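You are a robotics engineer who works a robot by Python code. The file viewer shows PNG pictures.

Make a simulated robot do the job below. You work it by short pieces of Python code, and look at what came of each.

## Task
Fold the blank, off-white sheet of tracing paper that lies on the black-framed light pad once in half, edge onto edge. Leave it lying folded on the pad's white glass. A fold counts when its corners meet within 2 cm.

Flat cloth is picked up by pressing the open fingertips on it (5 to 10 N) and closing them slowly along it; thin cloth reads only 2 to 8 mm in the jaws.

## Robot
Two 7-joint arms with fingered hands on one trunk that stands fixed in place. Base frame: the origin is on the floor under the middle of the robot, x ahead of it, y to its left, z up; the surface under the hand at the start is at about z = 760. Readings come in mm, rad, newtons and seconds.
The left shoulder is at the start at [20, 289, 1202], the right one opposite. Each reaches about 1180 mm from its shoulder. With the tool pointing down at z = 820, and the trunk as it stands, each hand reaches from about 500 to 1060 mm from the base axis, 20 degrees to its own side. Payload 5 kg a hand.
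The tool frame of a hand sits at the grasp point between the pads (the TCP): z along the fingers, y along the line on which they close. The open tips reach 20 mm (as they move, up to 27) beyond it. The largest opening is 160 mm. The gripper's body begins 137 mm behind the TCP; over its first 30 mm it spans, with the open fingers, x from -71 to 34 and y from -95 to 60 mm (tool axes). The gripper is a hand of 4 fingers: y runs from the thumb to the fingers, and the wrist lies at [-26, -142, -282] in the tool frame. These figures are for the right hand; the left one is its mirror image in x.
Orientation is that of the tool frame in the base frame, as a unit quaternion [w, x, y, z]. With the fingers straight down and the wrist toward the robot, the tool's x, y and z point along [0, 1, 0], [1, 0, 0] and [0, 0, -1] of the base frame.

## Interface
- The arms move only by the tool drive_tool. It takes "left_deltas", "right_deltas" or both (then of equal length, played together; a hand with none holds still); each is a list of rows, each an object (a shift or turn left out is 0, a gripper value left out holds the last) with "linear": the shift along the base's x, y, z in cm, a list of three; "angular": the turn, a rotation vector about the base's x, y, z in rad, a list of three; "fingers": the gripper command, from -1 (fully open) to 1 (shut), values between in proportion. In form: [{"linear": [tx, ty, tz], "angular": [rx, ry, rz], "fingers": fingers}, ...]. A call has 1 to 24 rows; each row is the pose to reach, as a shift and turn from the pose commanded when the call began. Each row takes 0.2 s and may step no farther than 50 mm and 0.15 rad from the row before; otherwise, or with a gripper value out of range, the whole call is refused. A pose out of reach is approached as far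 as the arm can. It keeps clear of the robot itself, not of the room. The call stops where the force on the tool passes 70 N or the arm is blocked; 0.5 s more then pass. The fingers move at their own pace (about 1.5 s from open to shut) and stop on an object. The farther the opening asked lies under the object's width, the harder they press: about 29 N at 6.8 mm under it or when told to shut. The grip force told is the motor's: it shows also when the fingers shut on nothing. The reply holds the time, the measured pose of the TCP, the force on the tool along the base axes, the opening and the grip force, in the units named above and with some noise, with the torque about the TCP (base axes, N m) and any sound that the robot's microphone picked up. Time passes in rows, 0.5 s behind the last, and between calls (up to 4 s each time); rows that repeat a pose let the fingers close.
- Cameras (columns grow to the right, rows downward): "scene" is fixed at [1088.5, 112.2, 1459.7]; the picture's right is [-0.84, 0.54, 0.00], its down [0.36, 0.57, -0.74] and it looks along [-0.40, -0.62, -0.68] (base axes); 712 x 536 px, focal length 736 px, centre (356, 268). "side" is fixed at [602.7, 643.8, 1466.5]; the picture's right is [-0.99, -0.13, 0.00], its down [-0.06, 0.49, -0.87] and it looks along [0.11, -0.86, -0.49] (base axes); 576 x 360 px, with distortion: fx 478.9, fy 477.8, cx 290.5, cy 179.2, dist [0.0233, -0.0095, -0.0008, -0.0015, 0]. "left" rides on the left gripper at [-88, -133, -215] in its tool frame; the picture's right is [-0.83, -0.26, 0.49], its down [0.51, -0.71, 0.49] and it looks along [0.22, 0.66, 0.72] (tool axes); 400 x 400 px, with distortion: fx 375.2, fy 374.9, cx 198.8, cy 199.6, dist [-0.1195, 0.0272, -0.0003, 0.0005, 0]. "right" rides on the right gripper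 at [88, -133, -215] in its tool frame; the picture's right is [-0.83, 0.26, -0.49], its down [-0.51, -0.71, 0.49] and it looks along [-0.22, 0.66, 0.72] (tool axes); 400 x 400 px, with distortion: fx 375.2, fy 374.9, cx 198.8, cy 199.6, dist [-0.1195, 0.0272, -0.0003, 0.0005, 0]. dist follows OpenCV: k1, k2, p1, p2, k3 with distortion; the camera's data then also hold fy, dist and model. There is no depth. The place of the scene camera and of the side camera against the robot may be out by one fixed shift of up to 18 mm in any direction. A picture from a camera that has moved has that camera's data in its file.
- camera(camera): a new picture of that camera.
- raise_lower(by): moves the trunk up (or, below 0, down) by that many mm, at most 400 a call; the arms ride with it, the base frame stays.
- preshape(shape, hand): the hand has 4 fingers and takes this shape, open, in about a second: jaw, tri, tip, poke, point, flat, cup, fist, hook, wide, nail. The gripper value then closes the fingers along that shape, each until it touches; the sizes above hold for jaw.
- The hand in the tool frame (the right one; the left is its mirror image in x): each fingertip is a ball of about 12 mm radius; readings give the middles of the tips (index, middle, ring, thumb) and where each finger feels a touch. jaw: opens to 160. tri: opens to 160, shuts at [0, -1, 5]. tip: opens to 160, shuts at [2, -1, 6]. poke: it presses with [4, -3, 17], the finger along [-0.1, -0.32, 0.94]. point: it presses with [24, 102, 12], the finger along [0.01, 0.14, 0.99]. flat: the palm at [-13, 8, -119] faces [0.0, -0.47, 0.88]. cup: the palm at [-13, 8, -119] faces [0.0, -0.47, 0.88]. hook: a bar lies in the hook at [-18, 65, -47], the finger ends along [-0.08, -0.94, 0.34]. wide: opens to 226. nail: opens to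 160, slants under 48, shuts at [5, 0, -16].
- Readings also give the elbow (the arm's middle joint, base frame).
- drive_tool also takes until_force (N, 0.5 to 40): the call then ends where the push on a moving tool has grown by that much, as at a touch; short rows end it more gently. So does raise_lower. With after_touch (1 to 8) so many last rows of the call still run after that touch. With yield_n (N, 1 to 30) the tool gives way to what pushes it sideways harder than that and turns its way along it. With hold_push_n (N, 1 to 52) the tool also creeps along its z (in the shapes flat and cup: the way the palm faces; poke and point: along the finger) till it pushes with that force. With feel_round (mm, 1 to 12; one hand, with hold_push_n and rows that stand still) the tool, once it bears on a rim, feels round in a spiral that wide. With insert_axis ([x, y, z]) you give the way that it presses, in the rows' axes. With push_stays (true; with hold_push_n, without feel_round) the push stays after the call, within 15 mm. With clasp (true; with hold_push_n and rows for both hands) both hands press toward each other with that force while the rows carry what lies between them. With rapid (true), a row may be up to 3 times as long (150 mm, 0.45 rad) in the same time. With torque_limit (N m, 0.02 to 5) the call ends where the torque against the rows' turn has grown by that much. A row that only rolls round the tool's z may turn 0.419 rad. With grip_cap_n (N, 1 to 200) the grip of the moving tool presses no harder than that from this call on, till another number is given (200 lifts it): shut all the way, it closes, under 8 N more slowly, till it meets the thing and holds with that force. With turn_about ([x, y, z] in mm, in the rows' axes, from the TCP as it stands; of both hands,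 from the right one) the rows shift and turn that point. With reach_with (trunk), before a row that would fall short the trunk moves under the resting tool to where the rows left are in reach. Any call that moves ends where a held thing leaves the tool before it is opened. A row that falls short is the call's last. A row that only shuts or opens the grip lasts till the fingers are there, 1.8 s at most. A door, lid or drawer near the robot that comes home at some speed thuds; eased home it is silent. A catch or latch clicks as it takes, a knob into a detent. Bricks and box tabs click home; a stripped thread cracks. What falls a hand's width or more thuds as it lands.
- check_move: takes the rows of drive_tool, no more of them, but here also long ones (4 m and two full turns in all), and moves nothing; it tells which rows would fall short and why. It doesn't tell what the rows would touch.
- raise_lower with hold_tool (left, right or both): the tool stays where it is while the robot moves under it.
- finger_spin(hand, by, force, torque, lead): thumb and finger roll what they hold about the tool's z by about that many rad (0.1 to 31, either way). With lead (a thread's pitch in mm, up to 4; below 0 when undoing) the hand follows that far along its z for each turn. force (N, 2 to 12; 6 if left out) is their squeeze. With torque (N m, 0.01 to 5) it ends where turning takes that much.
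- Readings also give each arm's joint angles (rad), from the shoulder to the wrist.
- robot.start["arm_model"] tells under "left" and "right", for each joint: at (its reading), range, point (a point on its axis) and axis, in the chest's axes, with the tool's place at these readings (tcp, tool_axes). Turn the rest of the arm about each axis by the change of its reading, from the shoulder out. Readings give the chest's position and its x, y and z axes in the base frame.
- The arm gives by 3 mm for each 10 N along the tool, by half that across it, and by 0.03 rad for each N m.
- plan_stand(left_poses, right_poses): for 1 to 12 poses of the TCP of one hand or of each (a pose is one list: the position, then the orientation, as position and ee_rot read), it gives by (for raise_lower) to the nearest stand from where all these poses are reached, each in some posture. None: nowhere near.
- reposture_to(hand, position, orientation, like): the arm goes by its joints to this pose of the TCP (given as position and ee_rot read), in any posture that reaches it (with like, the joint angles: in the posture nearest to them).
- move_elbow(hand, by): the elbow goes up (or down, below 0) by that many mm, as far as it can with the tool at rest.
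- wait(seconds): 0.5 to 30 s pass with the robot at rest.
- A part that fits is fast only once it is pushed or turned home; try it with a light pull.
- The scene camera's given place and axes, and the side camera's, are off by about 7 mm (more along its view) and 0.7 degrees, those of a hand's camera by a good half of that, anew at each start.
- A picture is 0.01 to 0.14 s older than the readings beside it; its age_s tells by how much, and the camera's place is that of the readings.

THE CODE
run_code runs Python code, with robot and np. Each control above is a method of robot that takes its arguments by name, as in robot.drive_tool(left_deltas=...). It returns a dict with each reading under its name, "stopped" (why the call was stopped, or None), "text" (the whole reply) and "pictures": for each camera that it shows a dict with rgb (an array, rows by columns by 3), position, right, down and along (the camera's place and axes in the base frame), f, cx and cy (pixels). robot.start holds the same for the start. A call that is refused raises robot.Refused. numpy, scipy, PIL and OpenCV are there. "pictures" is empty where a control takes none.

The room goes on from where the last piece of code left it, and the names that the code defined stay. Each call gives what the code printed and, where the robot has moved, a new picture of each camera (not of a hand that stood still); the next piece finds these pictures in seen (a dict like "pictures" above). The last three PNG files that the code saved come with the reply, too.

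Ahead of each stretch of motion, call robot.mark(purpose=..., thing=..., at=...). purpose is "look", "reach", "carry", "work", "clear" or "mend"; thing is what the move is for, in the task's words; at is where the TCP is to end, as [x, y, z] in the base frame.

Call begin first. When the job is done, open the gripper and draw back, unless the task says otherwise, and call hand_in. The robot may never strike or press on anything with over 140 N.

Request:
begin()

```text
The code runs in /workdir/runs/start0.
t: 0.0
left_position: [795.4, -3.4, 1009.9]
left_ee_rot: [-0.001, 0.707, 0.708, 0.0]
left_wrist_force: [0.2, 0.3, -0.9]
left_ft_torque: [-0.02, -0.01, -0.02]
left_finger_gap: 159.7
left_gripper_force: 0.0
left_shape: jaw
left_fingertips: [[-10.3, 91.9, 5.2], [18.6, 92.8, 6.5], [48.4, 92.7, 0.0], [-0.3, -93.1, 3.1]]
left_joint angles: [2.246, 0.143, 0.852, 1.548, 1.597, 0.852, -1.747]
left_elbow: [385.0, 327.5, 1466.2]
right_position: [506.0, -503.0, 959.9]
right_ee_rot: [-0.011, 0.709, 0.705, -0.007]
right_wrist_force: [0.2, 0.6, 0.5]
right_ft_torque: [0.01, -0.02, -0.02]
right_finger_gap: 159.4
right_gripper_force: 0.1
right_shape: jaw
right_fingertips: [[10.8, 91.0, 4.8], [-19.7, 91.8, 6.4], [-47.1, 93.5, 0.4], [0.4, -92.7, 3.4]]
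right_joint angles: [2.998, 0.429, -0.52, 2.339, -0.965, 0.122, 0.314]
right_elbow: [106.0, -492.3, 1591.8]
trunk travel left (down, up): [-204.0, 486.0]
chest position: [31.0, -3.7, 1203.5]
chest axes: [[0.9997, 0.0001, -0.026], [0.0, 1.0, 0.0027], [0.026, -0.0027, 0.9997]]
at 0 s; pictures: scene, right, left, side
```

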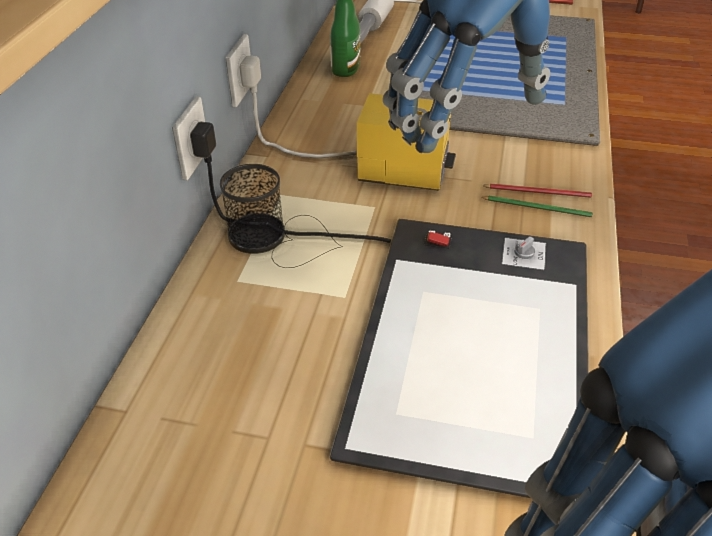

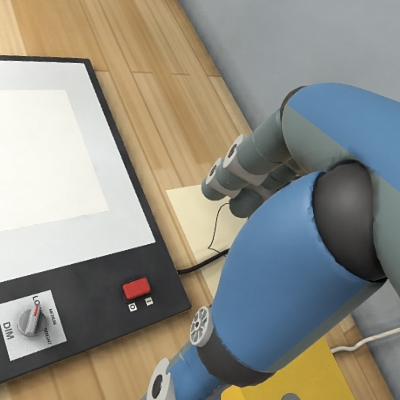

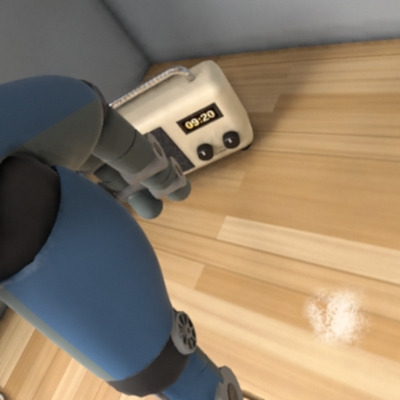

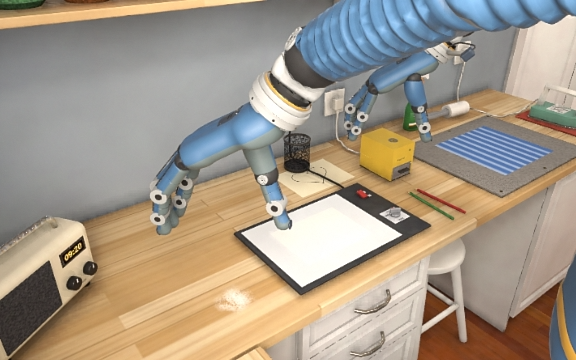

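```python
import numpy as np, cv2
from PIL import Image
print(robot.start.keys())
P=robot.start['pictures']
for k,v in P.items():
    print(k,{a:(b if a!='rgb' else b.shape) for a,b in v.items()})
print(robot.start['arm_model'])
def save(name,img,box=None,s=3):
    if box is not None: img=img[box[1]:box[3],box[0]:box[2]]
    Image.fromarray(cv2.resize(np.ascontiguousarray(img),None,fx=s,fy=s,interpolation=cv2.INTER_CUBIC)).save(name)
save('a.png',P['scene']['rgb'],(310,190,630,520),3)
save('b.png',P['side']['rgb'],(220,160,450,310),5)
save('c.png',P['right']['rgb'],None,3)
```

```text
dict_keys(['stopped', 'text', 't', 'left_position', 'left_ee_rot', 'left_wrist_force', 'left_ft_torque', 'left_finger_gap', 'left_gripper_force', 'left_shape', 'left_fingertips', 'left_joint angles', 'left_elbow', 'right_position', 'right_ee_rot', 'right_wrist_force', 'right_ft_torque', 'right_finger_gap', 'right_gripper_force', 'right_shape', 'right_fingertips', 'right_joint angles', 'right_elbow', 'trunk travel left (down, up)', 'chest position', 'chest axes', 'pictures', 'arm_model'])
scene {'position': array([1088.5,  112.2, 1459.7]), 'right': array([-0.8421,  0.5394,  0.    ]), 'down': array([ 0.3642,  0.5687, -0.7375]), 'along': array([-0.3978, -0.6211, -0.6753]), 'f': 736.3, 'cx': 356.0, 'cy': 268.0, 'age_s': 0.016, 'rgb': (536, 712, 3)}
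right {'position': array([ 379.6, -416.7, 1177.1]), 'right': array([ 0.2665, -0.84  ,  0.4725]), 'down': array([-0.7229, -0.4985, -0.4785]), 'along': array([ 0.6375, -0.2141, -0.7401]), 'f': 375.2, 'cx': 198.8, 'cy': 199.6, 'fy': 374.9, 'dist': array([-0.1195,  0.0272, -0.0003,  0.0005,  0.    ]), 'model': 'radial', 'age_s': 0.038, 'rgb': (400, 400, 3)}
left {'position': array([ 661.9,  -90.7, 1223.8]), 'right': array([-0.2613, -0.835 , -0.4841]), 'down': array([-0.7095,  0.5063, -0.4902]), 'along': array([ 0.6545,  0.2154, -0.7247]), 'f': 375.2, 'cx': 198.8, 'cy': 199.6, 'fy': 374.9, 'dist': array([-0.1195,  0.0272, -0.0003,  0.0005,  0.    ]), 'model': 'radial', 'age_s': 0.026, 'rgb': (400, 400, 3)}
side {'position': array([ 602.7,  643.8, 1466.5]), 'right': array([-0.9918, -0.1278,  0.    ]), 'down': array([-0.0628,  0.4874, -0.8709]), 'along': array([ 0.1113, -0.8638, -0.4914]), 'f': 478.9, 'cx': 290.5, 'cy': 179.2, 'fy': 477.8, 'dist': array([ 0.0233, -0.0095, -0.0008, -0.0015,  0.    ]), 'model': 'radial', 'age_s': 0.034, 'rgb': (360, 576, 3)}
{'left': {'at': [2.24554, 0.14329, 0.85242, 1.54811, 1.5968, 0.85085, -1.7469], 'range': [[-1.15192, 2.96706], [-0.40143, 2.56563], [-2.56563, 2.56563], [0.03491, 2.51327], [-2.86234, 2.86234], [-2.00713, 2.00713], [-3.00197, 3.00197]], 'point': [[-11.1, 211.4, -2.6], [-11.1, 292.3, -2.8], [90.4, 311.6, 82.8], [344.7, 331.0, 267.5], [439.7, 238.4, 234.8], [586.6, 29.9, 117.7], [621.9, 29.6, 75.5]], 'axis': [[-0.0001, -1.0, 0.0027], [-0.6448, 0.0021, 0.7643], [-0.7565, -0.1444, -0.6378], [0.4137, 0.6496, -0.6378], [-0.5235, 0.7429, 0.4172], [0.7554, 0.1782, 0.6306], [-0.6415, 0.0047, 0.7671]], 'slides': [False, False, False, False, False, False, False], 'tcp': [743.1, 1.9, -156.5], 'tool_axes': [[0.0007, 1.0, -0.0055], [0.9987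, -0.0004, 0.0507], [0.0507, -0.0056, -0.9987]]}, 'right': {'at': [2.99882, 0.42865, -0.51993, 2.33909, -0.96499, 0.12182, 0.31346], 'range': [[-1.15192, 2.96706], [-0.40143, 2.56563], [-2.56563, 2.56563], [0.03491, 2.51327], [-2.86234, 2.86234], [-2.00713, 2.00713], [-3.00197, 3.00197]], 'point': [[-11.2, -205.0, -1.5], [-11.2, -285.9, -1.2], [3.0, -341.3, 120.1], [65.2, -486.4, 392.7], [157.9, -512.6, 295.8], [306.4, -523.4, 57.9], [340.7, -523.5, 14.9]], 'axis': [[-0.0001, -1.0, 0.0027], [0.9932, -0.0004, -0.1166], [0.106, -0.4132, 0.9044], [0.5355, 0.7901, 0.2982], [0.5289, -0.0384, -0.8478], [0.2364, -0.9528, 0.1906], [0.624, -0.0015, -0.7814]], 'slides': [False, False, False, False, False, False, False], 'tcp': [456.8, -497.2, -219.9], 'tool_axes': [[0.0048, 1.0, 0.0019], [0.9996, -0.0049, 0.0281], [0.0281, 0.0018, -0.9996]]}}
at 0 s; pictures: a.png, b.png, c.png
```

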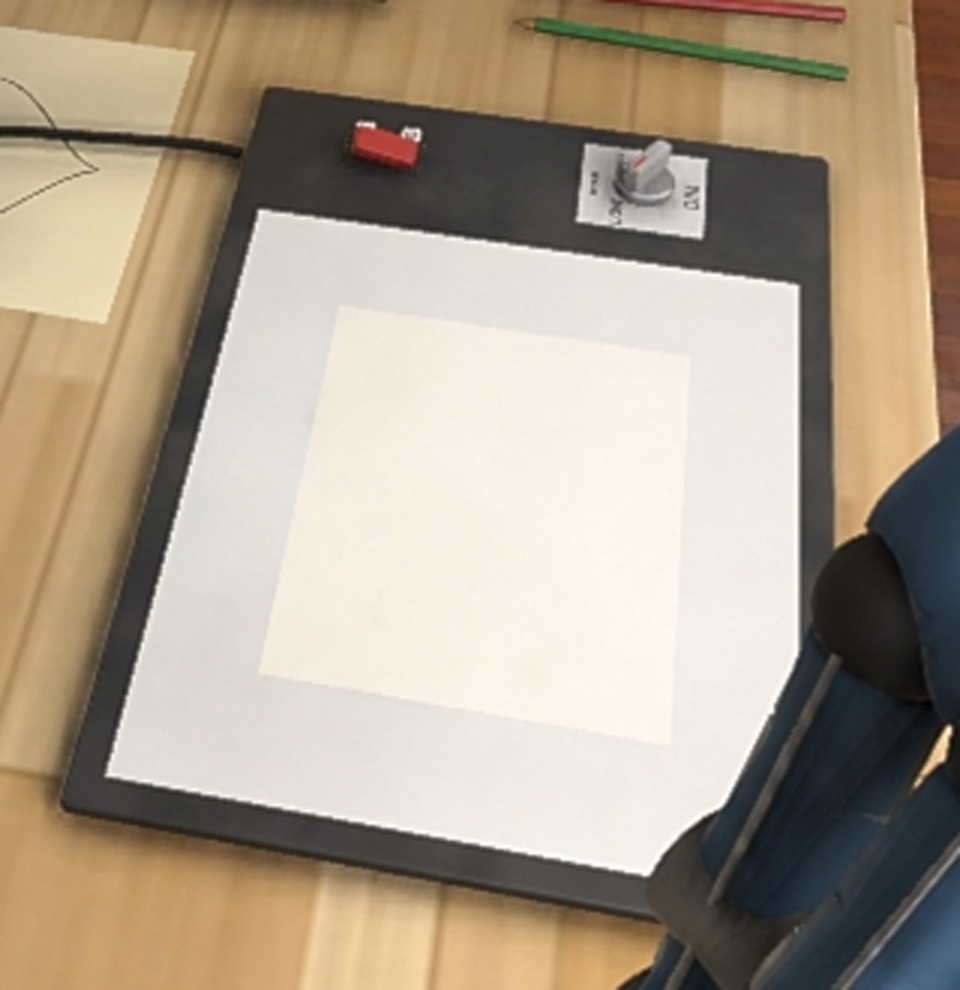

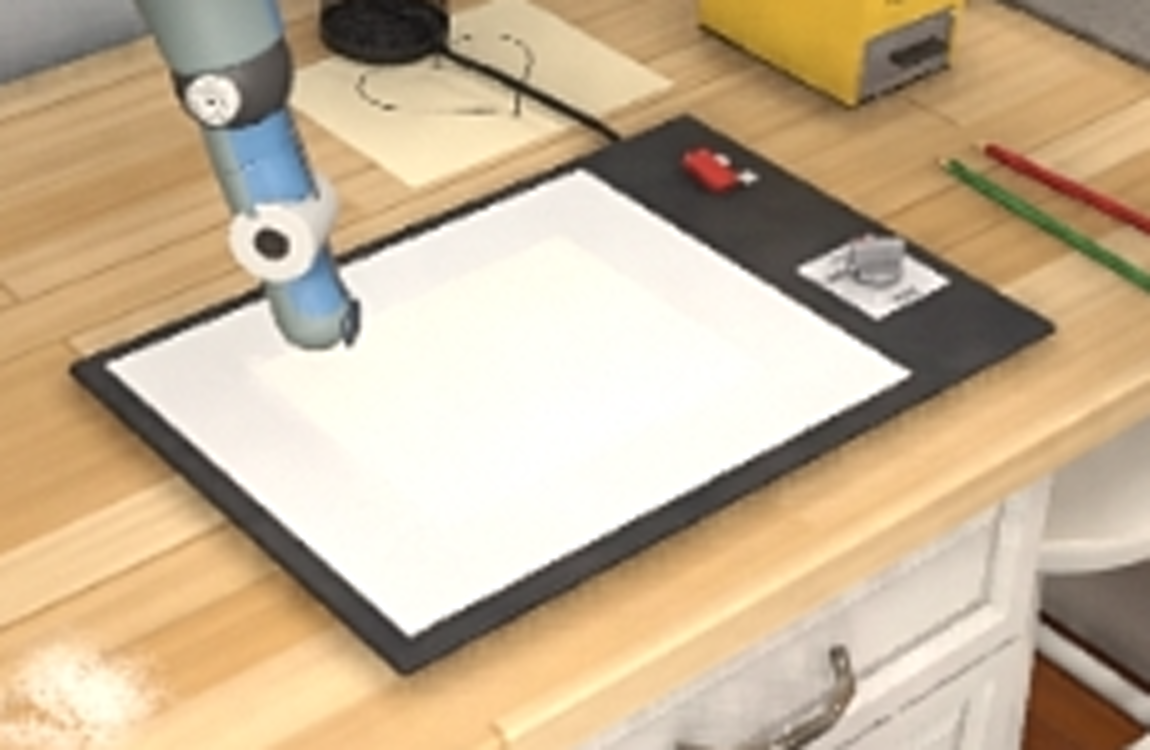

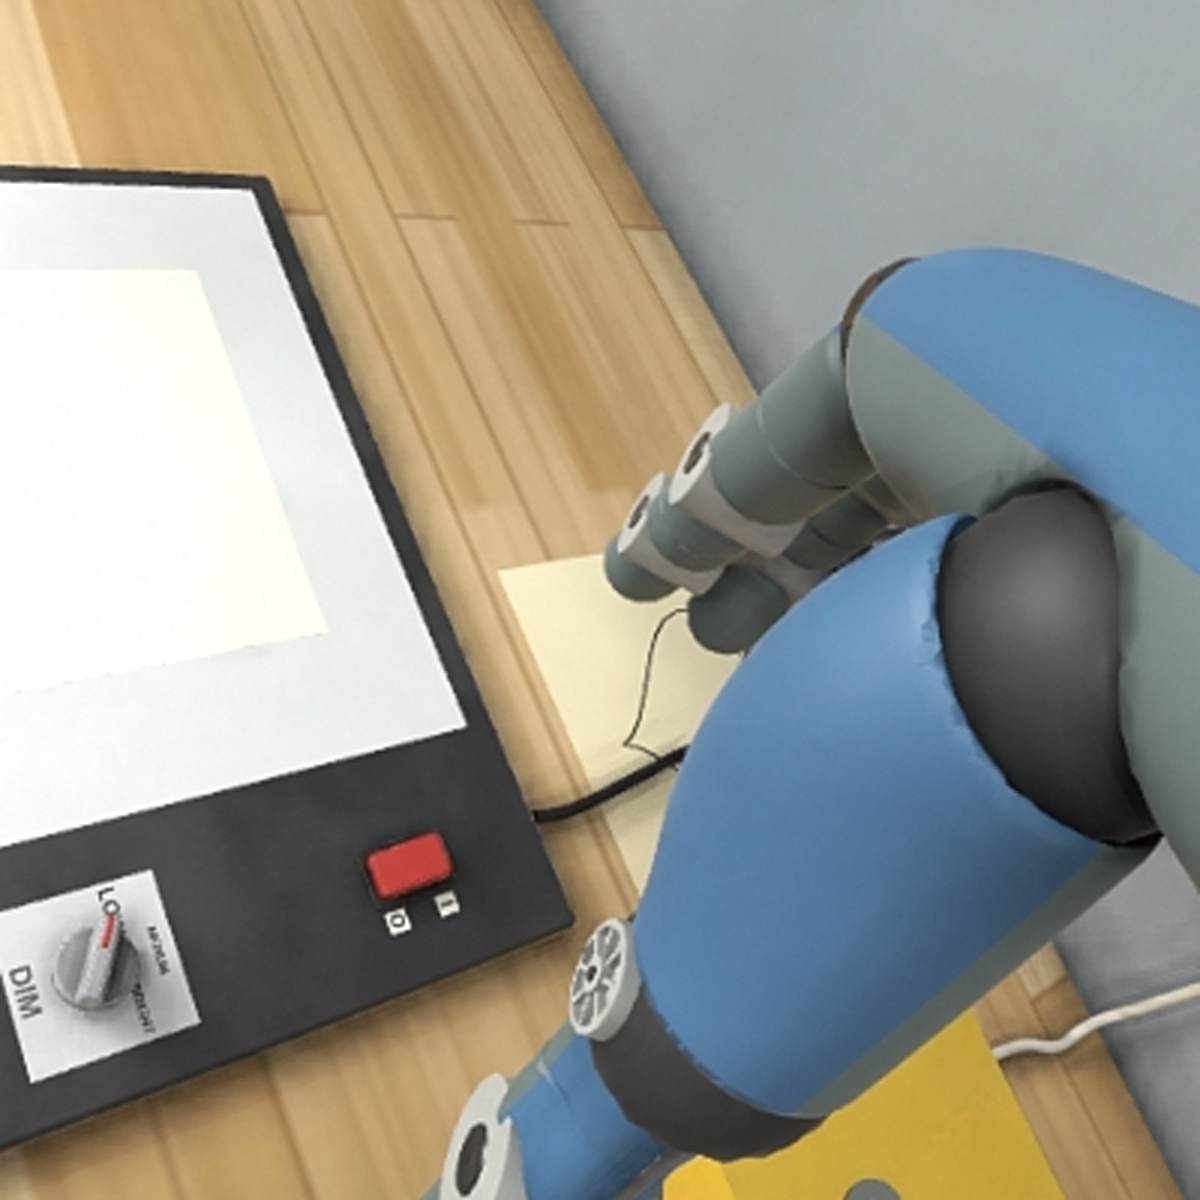

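```python
def ray(c,uv):
    K=np.array([[c['f'],0,c['cx']],[0,c.get('fy',c['f']),c['cy']],[0,0,1]])
    d=np.array(c.get('dist',np.zeros(5)),float)
    p=cv2.undistortPoints(np.array([[uv]],float),K,d)[0,0]
    v=p[0]*np.array(c['right'])+p[1]*np.array(c['down'])+np.array(c['along'])
    return np.array(c['position'],float),v/np.linalg.norm(v)
def onz(c,uv,z):
    o,v=ray(c,uv); return o+v*(z-o[2])/v[2]
def proj(c,p):
    K=np.array([[c['f'],0,c['cx']],[0,c.get('fy',c['f']),c['cy']],[0,0,1]])
    d=np.array(c.get('dist',np.zeros(5)),float)
    R=np.array([c['right'],c['down'],c['along']])
    q=(np.atleast_2d(p)-c['position'])@R.T
    return cv2.projectPoints(q.astype(float),np.zeros(3),np.zeros(3),K,d)[0][:,0]
def tri(obs):
    A=np.zeros((3,3));b=np.zeros(3);rs=[]
    for c,uv in obs:
        o,v=ray(c,uv);M=np.eye(3)-np.outer(v,v);A+=M;b+=M@o;rs.append((o,M))
    p=np.linalg.solve(A,b);return p,[round(np.linalg.norm(M@(p-o)),1) for o,M in rs]
np.set_printoptions(precision=1,suppress=True)
sc=lambda x,y:(310+(x+.5)/3-.5,190+(y+.5)/3-.5)
sd=lambda x,y:(220+(x+.5)/5-.5,160+(y+.5)/5-.5)
rr=lambda x,y:((x+.5)/3-.5,(y+.5)/3-.5)
pts={'g_farR':dict(scene=sc(258,210),side=sd(581,168),right=rr(466,726)),
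'g_farL':dict(scene=sc(106,776),side=sd(105,364),right=rr(253,190)),
'g_nearR':dict(scene=sc(799,286),side=sd(911,373)),
'g_nearL':dict(side=sd(411,636)),
'p_farR':dict(scene=sc(339,305),side=sd(563,234),right=rr(327,632)),
'p_farL':dict(scene=sc(258,673),side=sd(248,362),right=rr(197,270)),
'p_nearR':dict(scene=sc(691,357)),
'p_nearL':dict(scene=sc(670,745)),
'heart':dict(scene=sc(106,323),side=sd(415,186),right=rr(498,571)),
}
for k,d in pts.items():
    if len(d)>1: print(k,tri([(P[c],uv) for c,uv in d.items()]))
    print('   ',{c:onz(P[c],uv,772) for c,uv in d.items()})
```

```text
g_farR (array([ 626.8, -499.9,  777.8]), [np.float64(3.9), np.float64(4.0), np.float64(2.3)])
    {'scene': array([ 627.3, -504.9,  772. ]), 'side': array([ 623.7, -513.8,  772. ]), 'right': array([ 630. , -498.7,  772. ])}
g_farL (array([ 847.7, -283.2,  775.8]), [np.float64(5.0), np.float64(5.3), np.float64(1.4)])
    {'scene': array([ 850.7, -281.4,  772. ]), 'side': array([ 847.7, -296.2,  772. ]), 'right': array([ 850.2, -281.5,  772. ])}
g_nearR (array([ 456.4, -328.5,  778.4]), [np.float64(1.1), np.float64(1.1)])
    {'scene': array([ 451.8, -331.6,  772. ]), 'side': array([ 454.3, -339.2,  772. ])}
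    {'side': array([ 677.2, -121.1,  772. ])}
p_farR (array([ 633. , -429.7,  778.3]), [np.float64(3.7), np.float64(4.0), np.float64(1.5)])
    {'scene': array([ 633.3, -433.3,  772. ]), 'side': array([ 630.1, -443.8,  772. ]), 'right': array([ 637.2, -428.5,  772. ])}
p_farL (array([ 776.6, -290.4,  777.3]), [np.float64(4.7), np.float64(5.4), np.float64(2.2)])
    {'scene': array([ 778., -289.,  772.]), 'side': array([ 778.1, -306.8,  772. ]), 'right': array([ 778.9, -288.8,  772. ])}
    {'scene': array([ 523.6, -324.7,  772. ])}
    {'scene': array([ 668.7, -180.7,  772. ])}
heart (array([ 718.4, -486.7,  765.7]), [np.float64(4.5), np.float64(4.9), np.float64(2.1)])
    {'scene': array([ 726.7, -479.7,  772. ]), 'side': array([ 714. , -482.7,  772. ]), 'right': array([ 712.5, -483.6,  772. ])}
at 0 s; pictures: none, as the robot has not moved
```

```python
from scipy.ndimage import map_coordinates, gaussian_filter
from scipy.spatial.transform import Rotation as Rot
def avgpic(name,n=4):
    cs=[robot.camera(camera=name)['pictures'][name] for i in range(n)]
    c=dict(cs[-1]); c['rgb']=np.mean([x['rgb'].astype(float) for x in cs],0); return c
def edgefit(F,a,b,w=5,t0=.1,t1=.9,n=40):
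    a=np.array(a,float);b=np.array(b,float);d=(b-a)/np.linalg.norm(b-a);nn=np.array([-d[1],d[0]])
    ss=np.arange(-w,w+.01,.25);out=[]
    for t in np.linspace(t0,t1,n):
        p=a+t*(b-a);pr=0
        for k in(-1,0,1):
            q=p+k*d+ss[:,None]*nn; pr=pr+map_coordinates(F,[q[:,1],q[:,0]],order=1)
        g=np.abs(np.gradient(np.convolve(np.pad(pr,3,'edge'),np.ones(7)/7,'valid')));g=np.maximum(g-.5*g.max(),0)
        out.append(p+nn*(g@ss)/g.sum())
    return np.array(out)
def line3(c,px,z):
    W=np.array([onz(c,p,z)[:2] for p in px])
    for i in range(3):
        m=W.mean(0);d=np.linalg.svd(W-m)[2][0];r=np.abs((W-m)@[-d[1],d[0]]);W=W[r<=max(2.5*np.median(r),.2)]
    return m,d
def inter(l1,l2):
    t=np.linalg.solve(np.array([l1[1],-l2[1]]).T,l2[0]-l1[0]);return l1[0]+t[0]*l1[1]
S0=avgpic('scene');R0=avgpic('right')
F=S0['rgb'][...,0]-S0['rgb'][...,2]
q=[sc(339,305),sc(258,673),sc(670,745),sc(691,357)]
E0=[edgefit(F,q[i],q[(i+1)%4]) for i in range(4)]
for z in(772,776,780):
    L=[line3(S0,e,z) for e in E0];C=np.array([inter(L[i-1],L[i]) for i in range(4)])
    print(z,C.tolist(),C.mean(0),[round(np.linalg.norm(C[i]-C[(i+1)%4]),1) for i in range(4)],[round(np.degrees(np.arctan(l[1][1]/l[1][0])),2) for l in L])
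def Q(R):
    x,y,z,w=Rot.from_matrix(R).as_quat();return [w,x,y,z]
def RM(q): return Rot.from_quat([q[1],q[2],q[3],q[0]]).as_matrix()
U=np.array([1,1,0])/2**.5;V=np.array([1,-1,0])/2**.5;Z=np.array([0,0,1.])
Rg=np.array([-V,U,-Z]).T
st=robot.start
def row(p,R,p0,R0,f=None):
    r={'linear':((np.array(p)-p0)/10).tolist(),'angular':Rot.from_matrix(R@R0.T).as_rotvec().tolist()}
    if f is not None:r['fingers']=float(f)
    return r
p0=np.array(st['right_position']);Ra=RM(st['right_ee_rot'])
c0=np.array([651,-305,0.])
tilt=lambda a:Rot.from_rotvec(V*np.radians(a)).as_matrix()@Rg
print(tilt(35)[:,2]@U)
rows=[row(c0+Z*840,Rg,p0,Ra),row(c0+Z*795,Rg,p0,Ra),row(c0+Z*910+U*30,Rg,p0,Ra),row(c0+Z*890+U*20,tilt(40),p0,Ra),row(c0+Z*815-U*50,tilt(35),p0,Ra)]
print(robot.check_move(right_deltas=rows)['text'])
```

```text
772 [[632.8922912573379, -433.7537696878947], [778.0630150789821, -289.3354348181053], [669.0684669116712, -180.4013534348966], [523.885136066075, -325.09601133952805]] [ 651.  -307.1] [np.float64(204.8), np.float64(154.1), np.float64(205.0), np.float64(153.9)] [np.float64(44.85), np.float64(-44.98), np.float64(44.9), np.float64(-44.91)]
776 [[635.5423288245487, -430.57823518338455], [779.8686686193109, -286.99990807785184], [671.5080861240507, -178.69944066226378], [527.1692126339618, -322.5524835725393]] [ 653.5 -304.7] [np.float64(203.6), np.float64(153.2), np.float64(203.8), np.float64(153.0)] [np.float64(44.85), np.float64(-44.98), np.float64(44.9), np.float64(-44.91)]
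780 [[638.1923663917592, -427.4027006788745], [781.6743221596397, -284.6643813375981], [673.9477053364302, -176.99752788963096], [530.4532892018486, -320.0089558055506]] [ 656.1 -302.3] [np.float64(202.4), np.float64(152.3), np.float64(202.6), np.float64(152.1)] [np.float64(44.85), np.float64(-44.98), np.float64(44.9), np.float64(-44.91)]
0.5735764363510459
every row is in reach
right fingertips at the last pose, as now bent (base frame): [[661.0, -275.0, 862.0], [683.0, -295.0, 862.0], [702.0, -318.0, 867.0], [562.0, -390.0, 758.0]]
at 0 s; pictures: scene, side
```

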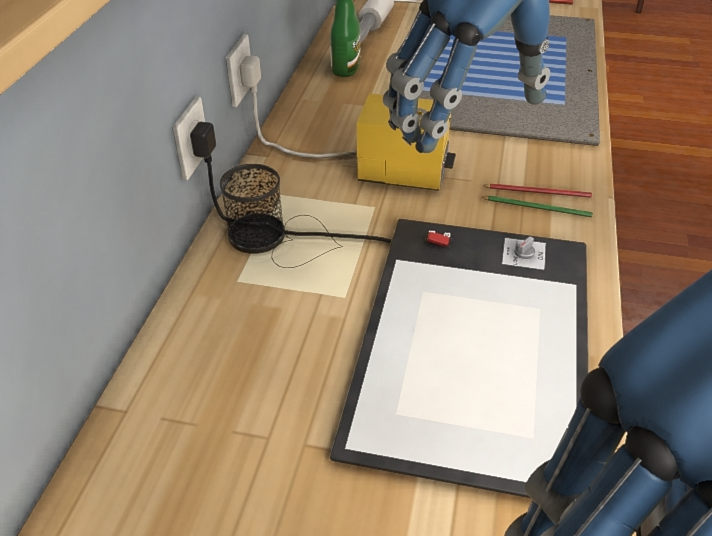

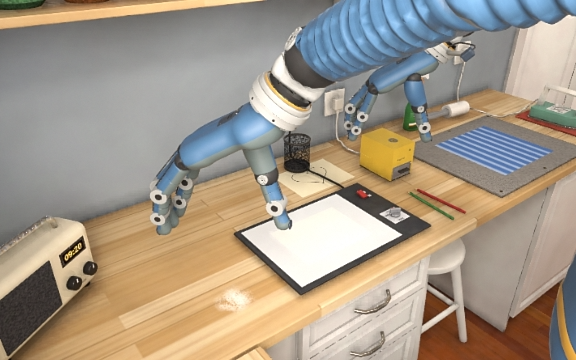

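```python
from scipy.spatial.transform import Slerp
last=robot.start
cmd={'right':(np.array(last['right_position'],float),RM(last['right_ee_rot'])),'left':(np.array(last['left_position'],float),RM(last['left_ee_rot']))}
def pose(h='right'): return np.array(last[h+'_position'],float),RM(last[h+'_ee_rot'])
def ease(t): return t*t*(3-2*t)
def bez(pts,t):
    pts=[np.array(p,float) for p in pts]
    while len(pts)>1: pts=[a+(b-a)*t for a,b in zip(pts[:-1],pts[1:])]
    return pts[0]
def path(h,ctrl,R1,n,f0=None,f1=None,e=ease):
    p0,R0=pose(h);sl=Slerp([0,1],Rot.from_matrix([R0,R1]));rows=[]
    for i in range(1,n+1):
        t=e(i/n);rows.append(row(bez([p0]+list(ctrl),t),sl(t).as_matrix(),p0,R0,None if f1 is None else f0+(f1-f0)*t))
    return rows
def drive(**k):
    global last
    last=robot.drive_tool(**k);print(last['text']);return last
def tips(h='right'):
    p,R=pose(h);return p+np.array(last[h+'_fingertips'])@R.T
c0=np.array([654,-304,0.])
tg=c0-4*V+Z*825
robot.mark(purpose='reach',thing='sheet of tracing paper',at=tg.tolist())
drive(right_deltas=path('right',[tg+Z*110,tg],Rg,12,-1,0.3))
print(tips())
```

```text
t: 3.8
left_position: [795.0, -1.2, 1008.9]
left_ee_rot: [-0.002, 0.707, 0.707, -0.001]
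left_wrist_force: [-0.2, -0.8, 0.7]
left_ft_torque: [0.01, 0.0, 0.05]
left_finger_gap: 159.7
left_gripper_force: 0.1
left_shape: jaw
left_fingertips: [[-10.3, 91.9, 5.2], [18.6, 92.8, 6.5], [48.4, 92.7, 0.0], [-0.3, -93.1, 3.1]]
left_joint angles: [2.251, 0.145, 0.85, 1.559, 1.595, 0.85, -1.74]
left_elbow: [380.6, 327.8, 1464.8]
right_position: [650.5, -297.5, 824.0]
right_ee_rot: [-0.005, 0.381, 0.924, 0.003]
right_wrist_force: [-0.1, 0.5, 0.4]
right_ft_torque: [-0.01, 0.01, 0.0]
right_finger_gap: 52.6
right_gripper_force: 0.1
right_shape: jaw
right_fingertips: [[10.1, 39.8, 7.3], [-19.5, 40.0, 6.8], [-48.1, 41.1, 0.0], [-0.5, -42.0, 5.2]]
right_joint angles: [2.265, 0.836, 0.407, 1.946, -1.185, -0.213, -0.152]
right_elbow: [280.5, -614.8, 1377.0]
right joints allow a turn about the tool's z of: [0.0, -2.967]
trunk travel left (down, up): [-204.0, 486.0]
chest position: [32.8, -3.0, 1205.0]
chest axes: [[0.9996, 0.0001, -0.0272], [0.0, 1.0, 0.0025], [0.0272, -0.0025, 0.9996]]
[[ 671.3 -262.1  816.9]
 [ 692.5 -282.8  817. ]
 [ 713.6 -302.2  823.5]
 [ 621.2 -327.6  818.7]]
at 4 s; pictures: scene, right, side
```

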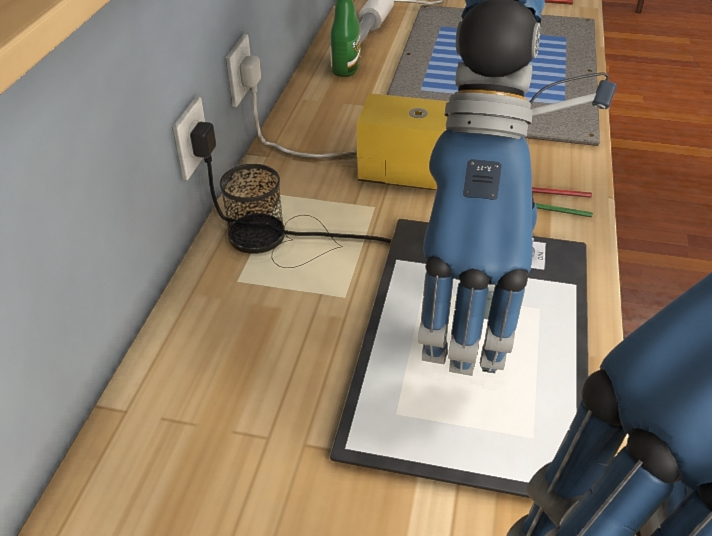

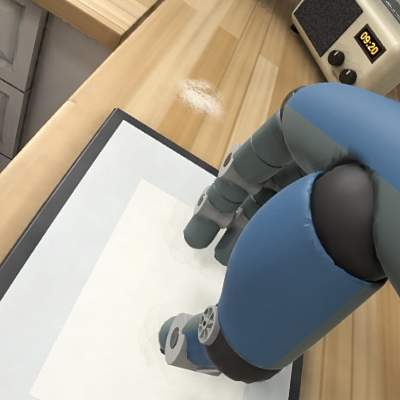

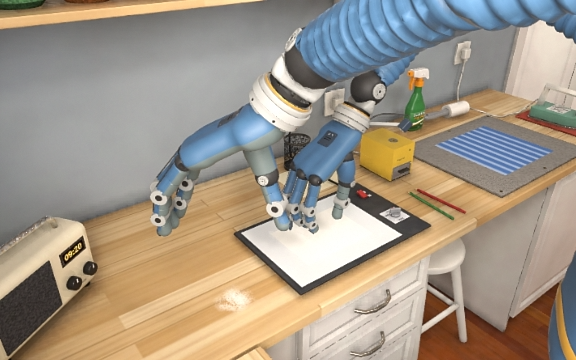

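```python
R1=avgpic('right');S1=avgpic('scene')
img=cv2.resize(R1['rgb'].astype(np.uint8),None,fx=3,fy=3,interpolation=cv2.INTER_CUBIC)
L=[line3(S0,e,776) for e in E0];C=np.array([list(inter(L[i-1],L[i]))+[776] for i in range(4)])
def dots(img,c,pts,s,off=(0,0),col=(255,0,0)):
    for p in proj(c,pts): cv2.circle(img,tuple(int(round(x)) for x in (p-off+.5)*s-.5),3,col,-1)
dots(img,R1,C,3);dots(img,R1,tips(),3,col=(0,255,0))
for t in tips():
    d=np.linalg.norm(t-R1['position']);cv2.circle(img,tuple(int(round(x)) for x in (proj(R1,t)[0]+.5)*3-.5),int(12/d*375*3),(0,255,0),1)
Image.fromarray(img).save('a.png')
img=cv2.resize(S1['rgb'][250:450,380:560].astype(np.uint8),None,fx=5,fy=5,interpolation=cv2.INTER_CUBIC)
dots(img,S1,tips(),5,(380,250),(0,255,0));Image.fromarray(img).save('b.png')
F=R1['rgb'][...,0]-R1['rgb'][...,2]
eN=edgefit(F,(141,179),(29,395));eL=edgefit(F,(141,179),(190,206));eR=edgefit(F,(29,395),(42,398),n=5,w=2)
for z in (772,776,780):
    lN=line3(R1,eN,z);lL=line3(R1,eL,z)
    print(z,inter(lN,lL),onz(R1,(29,395),z),np.degrees(np.arctan(lN[1][1]/lN[1][0])))
print(C)
print(tri([(R1,(141,179)),(S0,sc(670,745))]),tri([(R1,(29,395)),(S0,sc(691,357))]))
```

```text
772 [ 670.8 -182.4] [ 530.6 -323.6  772. ] 44.924538205063286
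776 [ 668.2 -184.7] [ 530.1 -323.7  776. ] 44.92199392366323
780 [ 665.6 -187. ] [ 529.5 -323.9  780. ] 44.92199392366322
[[ 635.5 -430.6  776. ]
 [ 779.9 -287.   776. ]
 [ 671.5 -178.7  776. ]
 [ 527.2 -322.6  776. ]]
(array([ 669.3, -182.1,  771.4]), [np.float64(1.5), np.float64(1.5)]) (array([ 529. , -322.5,  777.5]), [np.float64(1.5), np.float64(1.5)])
at 4 s; pictures: a.png, b.png
```

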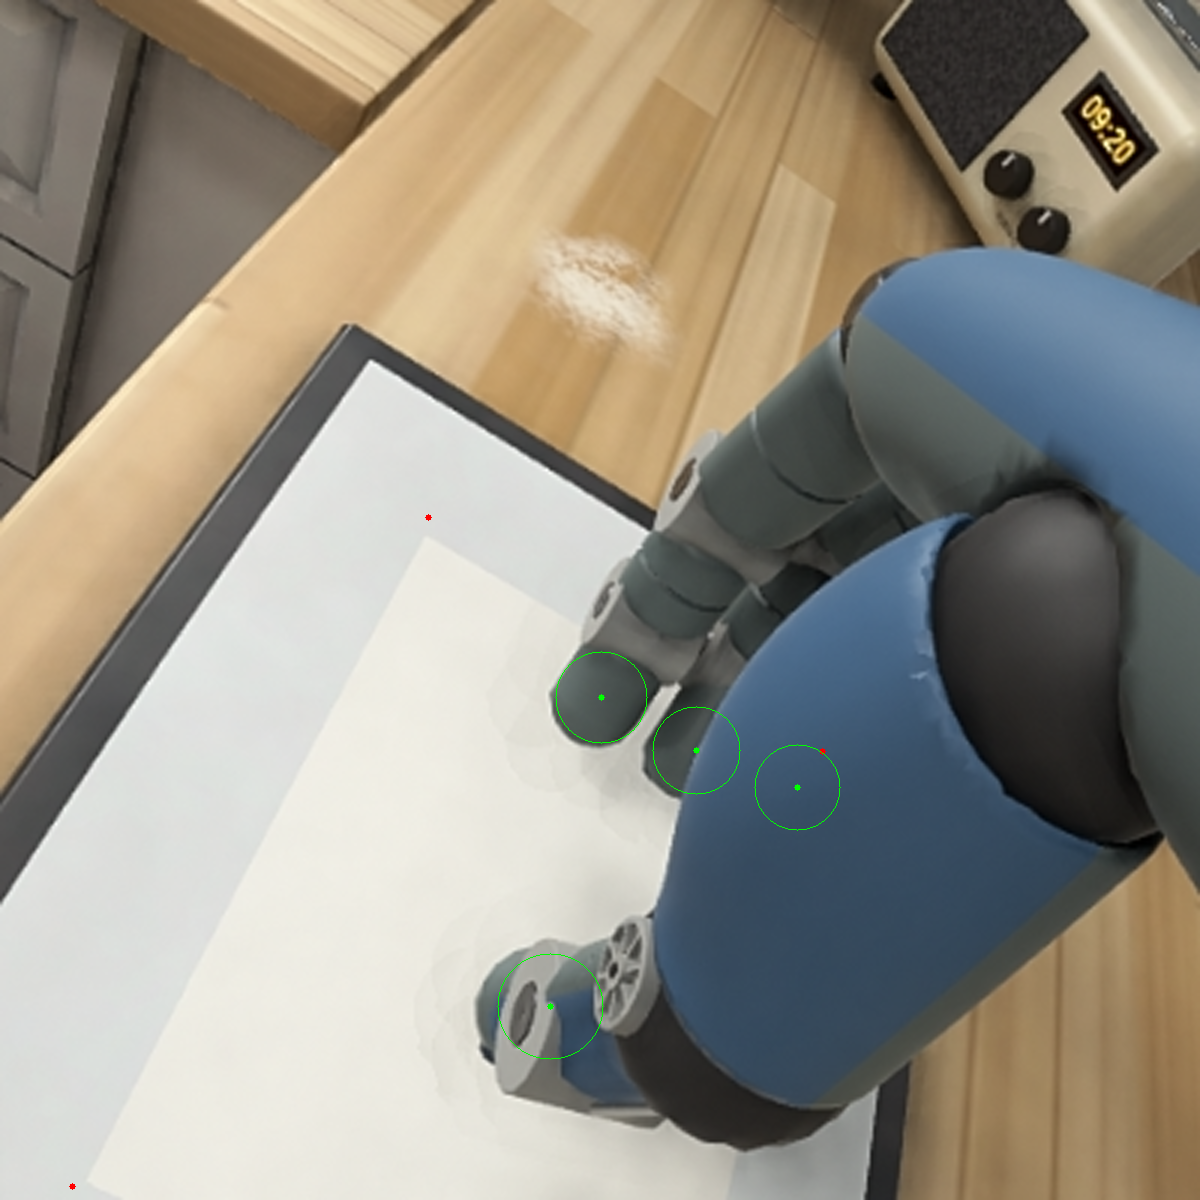

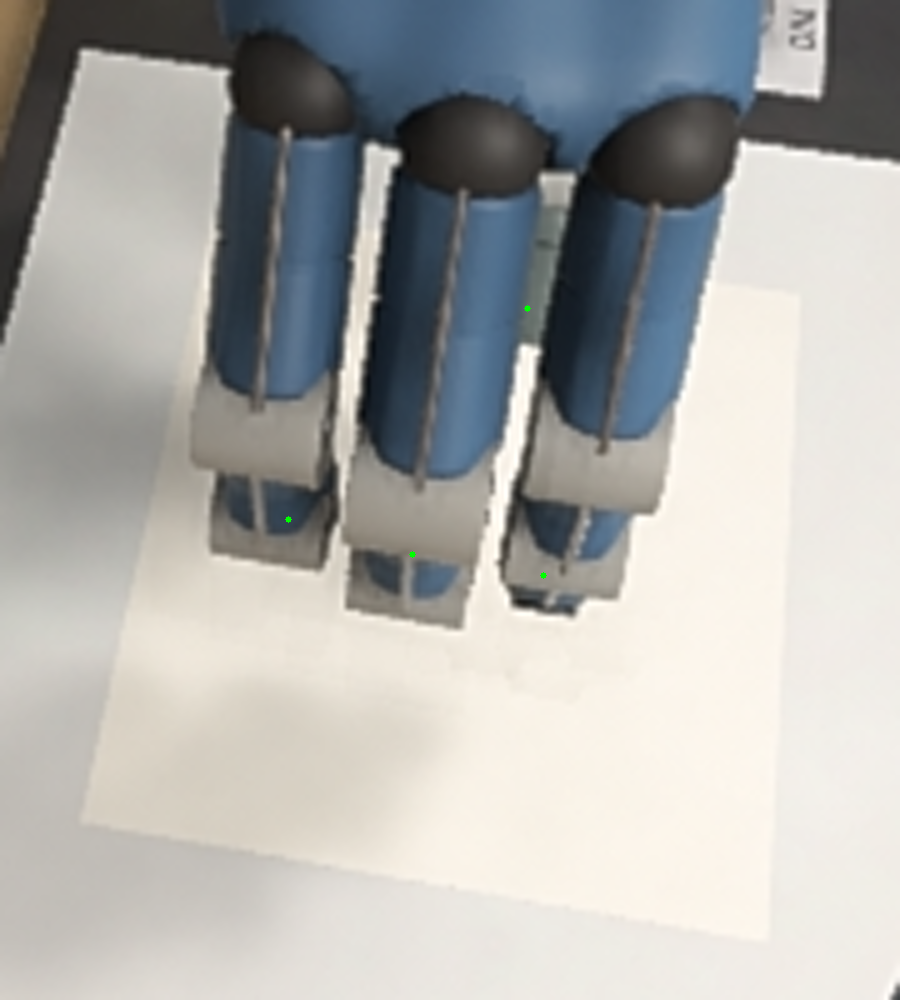

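```python
def uv(u,v,z): return u*U+v*V+z*Z
def touv(p): p=np.array(p);return np.stack([p@U,p@V,p@Z],-1)
print(touv(pose()[0]))
tg=uv(246,673.5,793)
robot.mark(purpose='reach',thing='sheet of tracing paper',at=tg.tolist())
p0,R0_=pose()
rows=[row(uv(246,673.5,z),Rg,p0,R0_) for z in (816,810,805,802,799,797,795,793,791,789,787,785,783)]
drive(right_deltas=rows,until_force=3)
print(touv(tips()))
```

```text
[249.6 670.3 824. ]
t: 6.5
left_position: [793.2, -1.7, 1008.6]
left_ee_rot: [-0.002, 0.707, 0.707, -0.001]
left_wrist_force: [0.6, 0.2, 0.9]
left_ft_torque: [0.0, 0.01, 0.0]
left_finger_gap: 159.7
left_gripper_force: 0.2
left_shape: jaw
left_fingertips: [[-10.3, 91.9, 5.2], [18.6, 92.8, 6.5], [48.4, 92.7, 0.0], [-0.3, -93.1, 3.1]]
left_joint angles: [2.251, 0.145, 0.848, 1.564, 1.592, 0.848, -1.737]
left_elbow: [380.6, 327.8, 1464.8]
right_position: [650.0, -303.4, 794.2]
right_ee_rot: [-0.001, 0.382, 0.924, 0.001]
right_wrist_force: [-1.4, 0.9, 0.0]
right_ft_torque: [0.03, 0.0, 0.0]
right_finger_gap: 55.5
right_gripper_force: 0.1
right_shape: jaw
right_fingertips: [[11.2, 39.5, 6.2], [-19.5, 40.0, 6.8], [-48.1, 41.1, 0.0], [-0.5, -42.0, 5.2]]
right_joint angles: [2.229, 0.787, 0.353, 1.932, -1.199, -0.122, -0.14]
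right_elbow: [296.2, -595.4, 1376.6]
right joints allow a turn about the tool's z of: [1.396, -2.967]
trunk travel left (down, up): [-204.0, 486.0]
chest position: [33.0, -2.9, 1205.0]
chest axes: [[0.9996, 0.0001, -0.0274], [0.0, 1.0, 0.0024], [0.0274, -0.0024, 0.9996]]
stopped in row 10 (right hand): the force on the tool changed by as much as was asked; the commanded pose now lies on the row's line, as far along as the tool got
[[284.6 662.9 788.1]
 [285.1 693.6 787.4]
 [286.2 722.2 794.1]
 [203.1 674.7 789. ]]
at 7 s; pictures: scene, right, side
```

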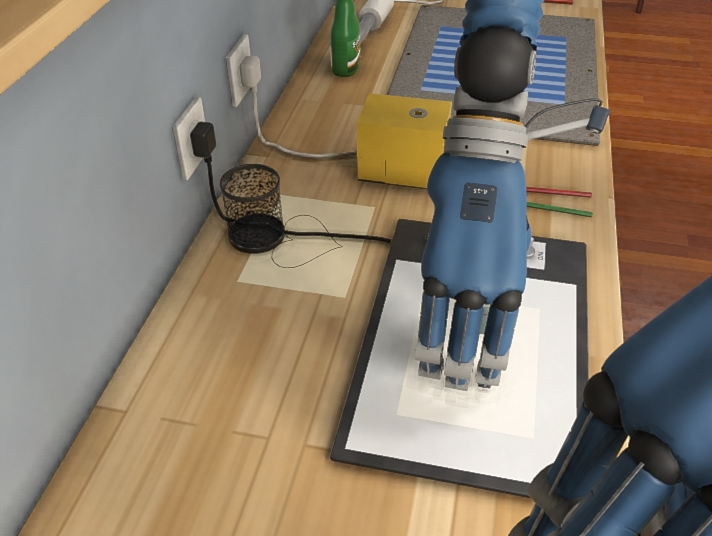

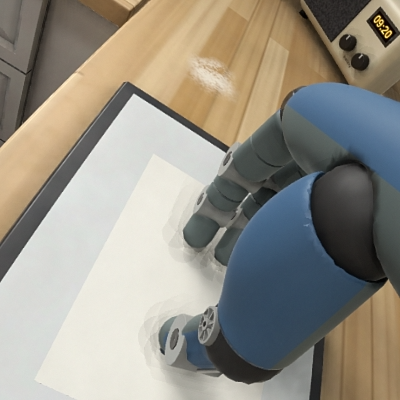

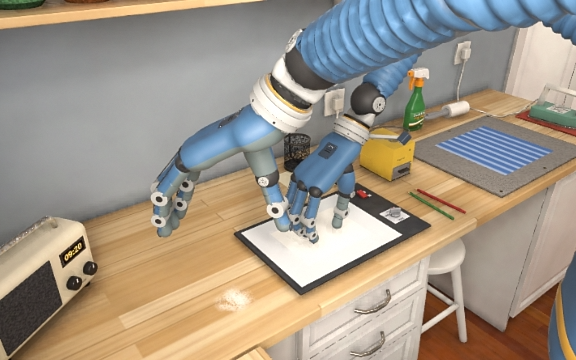

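```python
robot.mark(purpose='work',thing='sheet of tracing paper',at=uv(245,674,792).tolist())
drive(right_deltas=[{'linear':[0,0,0]}]*4,hold_push_n=7,push_stays=True)
print(touv(tips()))
```

```text
t: 7.9
left_position: [793.0, -1.8, 1008.8]
left_ee_rot: [-0.002, 0.707, 0.707, -0.001]
left_wrist_force: [-0.6, 0.0, -0.8]
left_mean force: [0.21, -0.1, -0.09]
left_ft_torque: [0.01, -0.01, 0.0]
left_finger_gap: 159.7
left_gripper_force: 0.2
left_shape: jaw
left_fingertips: [[-10.3, 91.9, 5.2], [18.6, 92.8, 6.5], [48.4, 92.7, 0.0], [-0.3, -93.1, 3.1]]
left_joint angles: [2.251, 0.145, 0.848, 1.562, 1.593, 0.848, -1.737]
left_elbow: [380.6, 327.8, 1464.8]
right_position: [649.3, -301.7, 792.2]
right_ee_rot: [0.0, 0.382, 0.924, 0.002]
right_wrist_force: [-0.8, -0.3, 5.6]
right_mean force: [-0.58, -0.27, 6.95]
right_still pressing with: 7
right_ft_torque: [0.12, -0.01, 0.09]
right_finger_gap: 56.7
right_gripper_force: 0.1
right_shape: jaw
right_fingertips: [[11.2, 39.5, 6.2], [-19.1, 40.0, 6.7], [-48.1, 41.1, 0.0], [-0.6, -42.5, 4.0]]
right_touch: [[17.0, 41.7, 21.2], -, -, [6.1, -47.3, 21.0]]
right_joint angles: [2.222, 0.791, 0.358, 1.929, -1.194, -0.122, -0.148]
right_elbow: [295.4, -596.4, 1372.9]
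right joints allow a turn about the tool's z of: [1.396, -2.967]
trunk travel left (down, up): [-204.0, 486.0]
chest position: [32.3, -2.8, 1205.0]
chest axes: [[0.9996, 0.0001, -0.0268], [0.0, 1.0, 0.0024], [0.0268, -0.0024, 0.9996]]
[[285.3 661.2 786.2]
 [285.8 691.5 785.6]
 [287.  720.5 792.3]
 [203.3 673.1 788. ]]
at 8 s; pictures: scene, side
```

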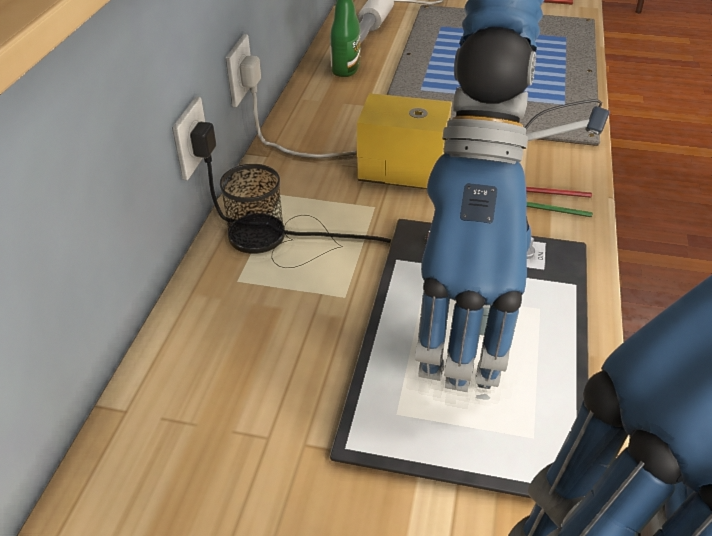

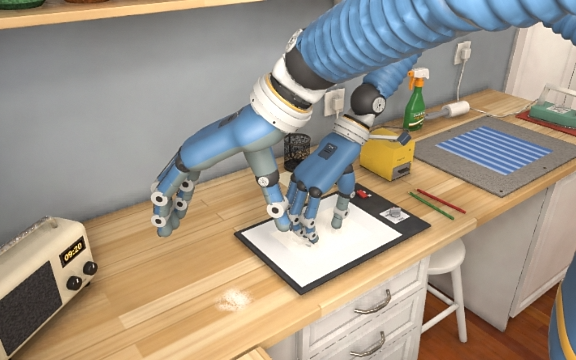

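```python
rows=[{'linear':[0,0,0],'fingers':float(f)} for f in list(np.linspace(.3,1,16)[1:])+[1,1]]
drive(right_deltas=rows,hold_push_n=7)
print(touv(tips()))
S=avgpic('scene');Rr=avgpic('right');D=avgpic('side')
save('a.png',S['rgb'].astype(np.uint8),(340,240,600,490),4)
save('b.png',Rr['rgb'].astype(np.uint8),None,2.5)
save('c.png',D['rgb'].astype(np.uint8),(220,160,450,310),5)
```

```text
t: 11.6
left_position: [792.0, -0.4, 1005.9]
left_ee_rot: [-0.002, 0.707, 0.707, -0.001]
left_wrist_force: [0.7, -0.7, 0.1]
left_mean force: [-0.04, -0.09, 0.12]
left_ft_torque: [-0.01, 0.0, 0.02]
left_finger_gap: 159.7
left_gripper_force: 0.0
left_shape: jaw
left_fingertips: [[-10.3, 91.9, 5.2], [18.6, 92.8, 6.5], [48.4, 92.7, 0.0], [-0.3, -93.1, 3.1]]
left_joint angles: [2.251, 0.147, 0.846, 1.567, 1.59, 0.846, -1.733]
left_elbow: [382.3, 326.3, 1465.6]
right_position: [651.2, -301.0, 791.4]
right_ee_rot: [0.001, 0.383, 0.924, 0.005]
right_wrist_force: [0.5, 0.1, 2.1]
right_mean force: [0.81, 0.75, 6.19]
right_ft_torque: [0.05, 0.0, -0.03]
right_finger_gap: 11.7
right_gripper_force: 28.3
right_shape: jaw
right_fingertips: [[10.1, 16.2, 5.2], [-18.9, 13.6, 2.7], [-47.6, 17.2, 0.4], [0.4, -1.6, -1.4]]
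right_joint angles: [2.222, 0.785, 0.351, 1.929, -1.192, -0.105, -0.145]
right_elbow: [297.9, -597.5, 1375.9]
right joints allow a turn about the tool's z of: [1.396, -2.967]
trunk travel left (down, up): [-204.0, 486.0]
chest position: [32.7, -2.7, 1205.0]
chest axes: [[0.9996, -0.0001, -0.0271], [0.0001, 1.0, 0.0023], [0.0271, -0.0023, 0.9996]]
stopped in row 12 (right hand): the held thing left the tool; the commanded pose is now the measured one
[[263.9 663.2 786.4]
 [261.2 692.2 788.8]
 [264.8 720.9 791.1]
 [246.  672.9 792.8]]
at 12 s; pictures: scene, right, side, a.png, b.png, c.png
```

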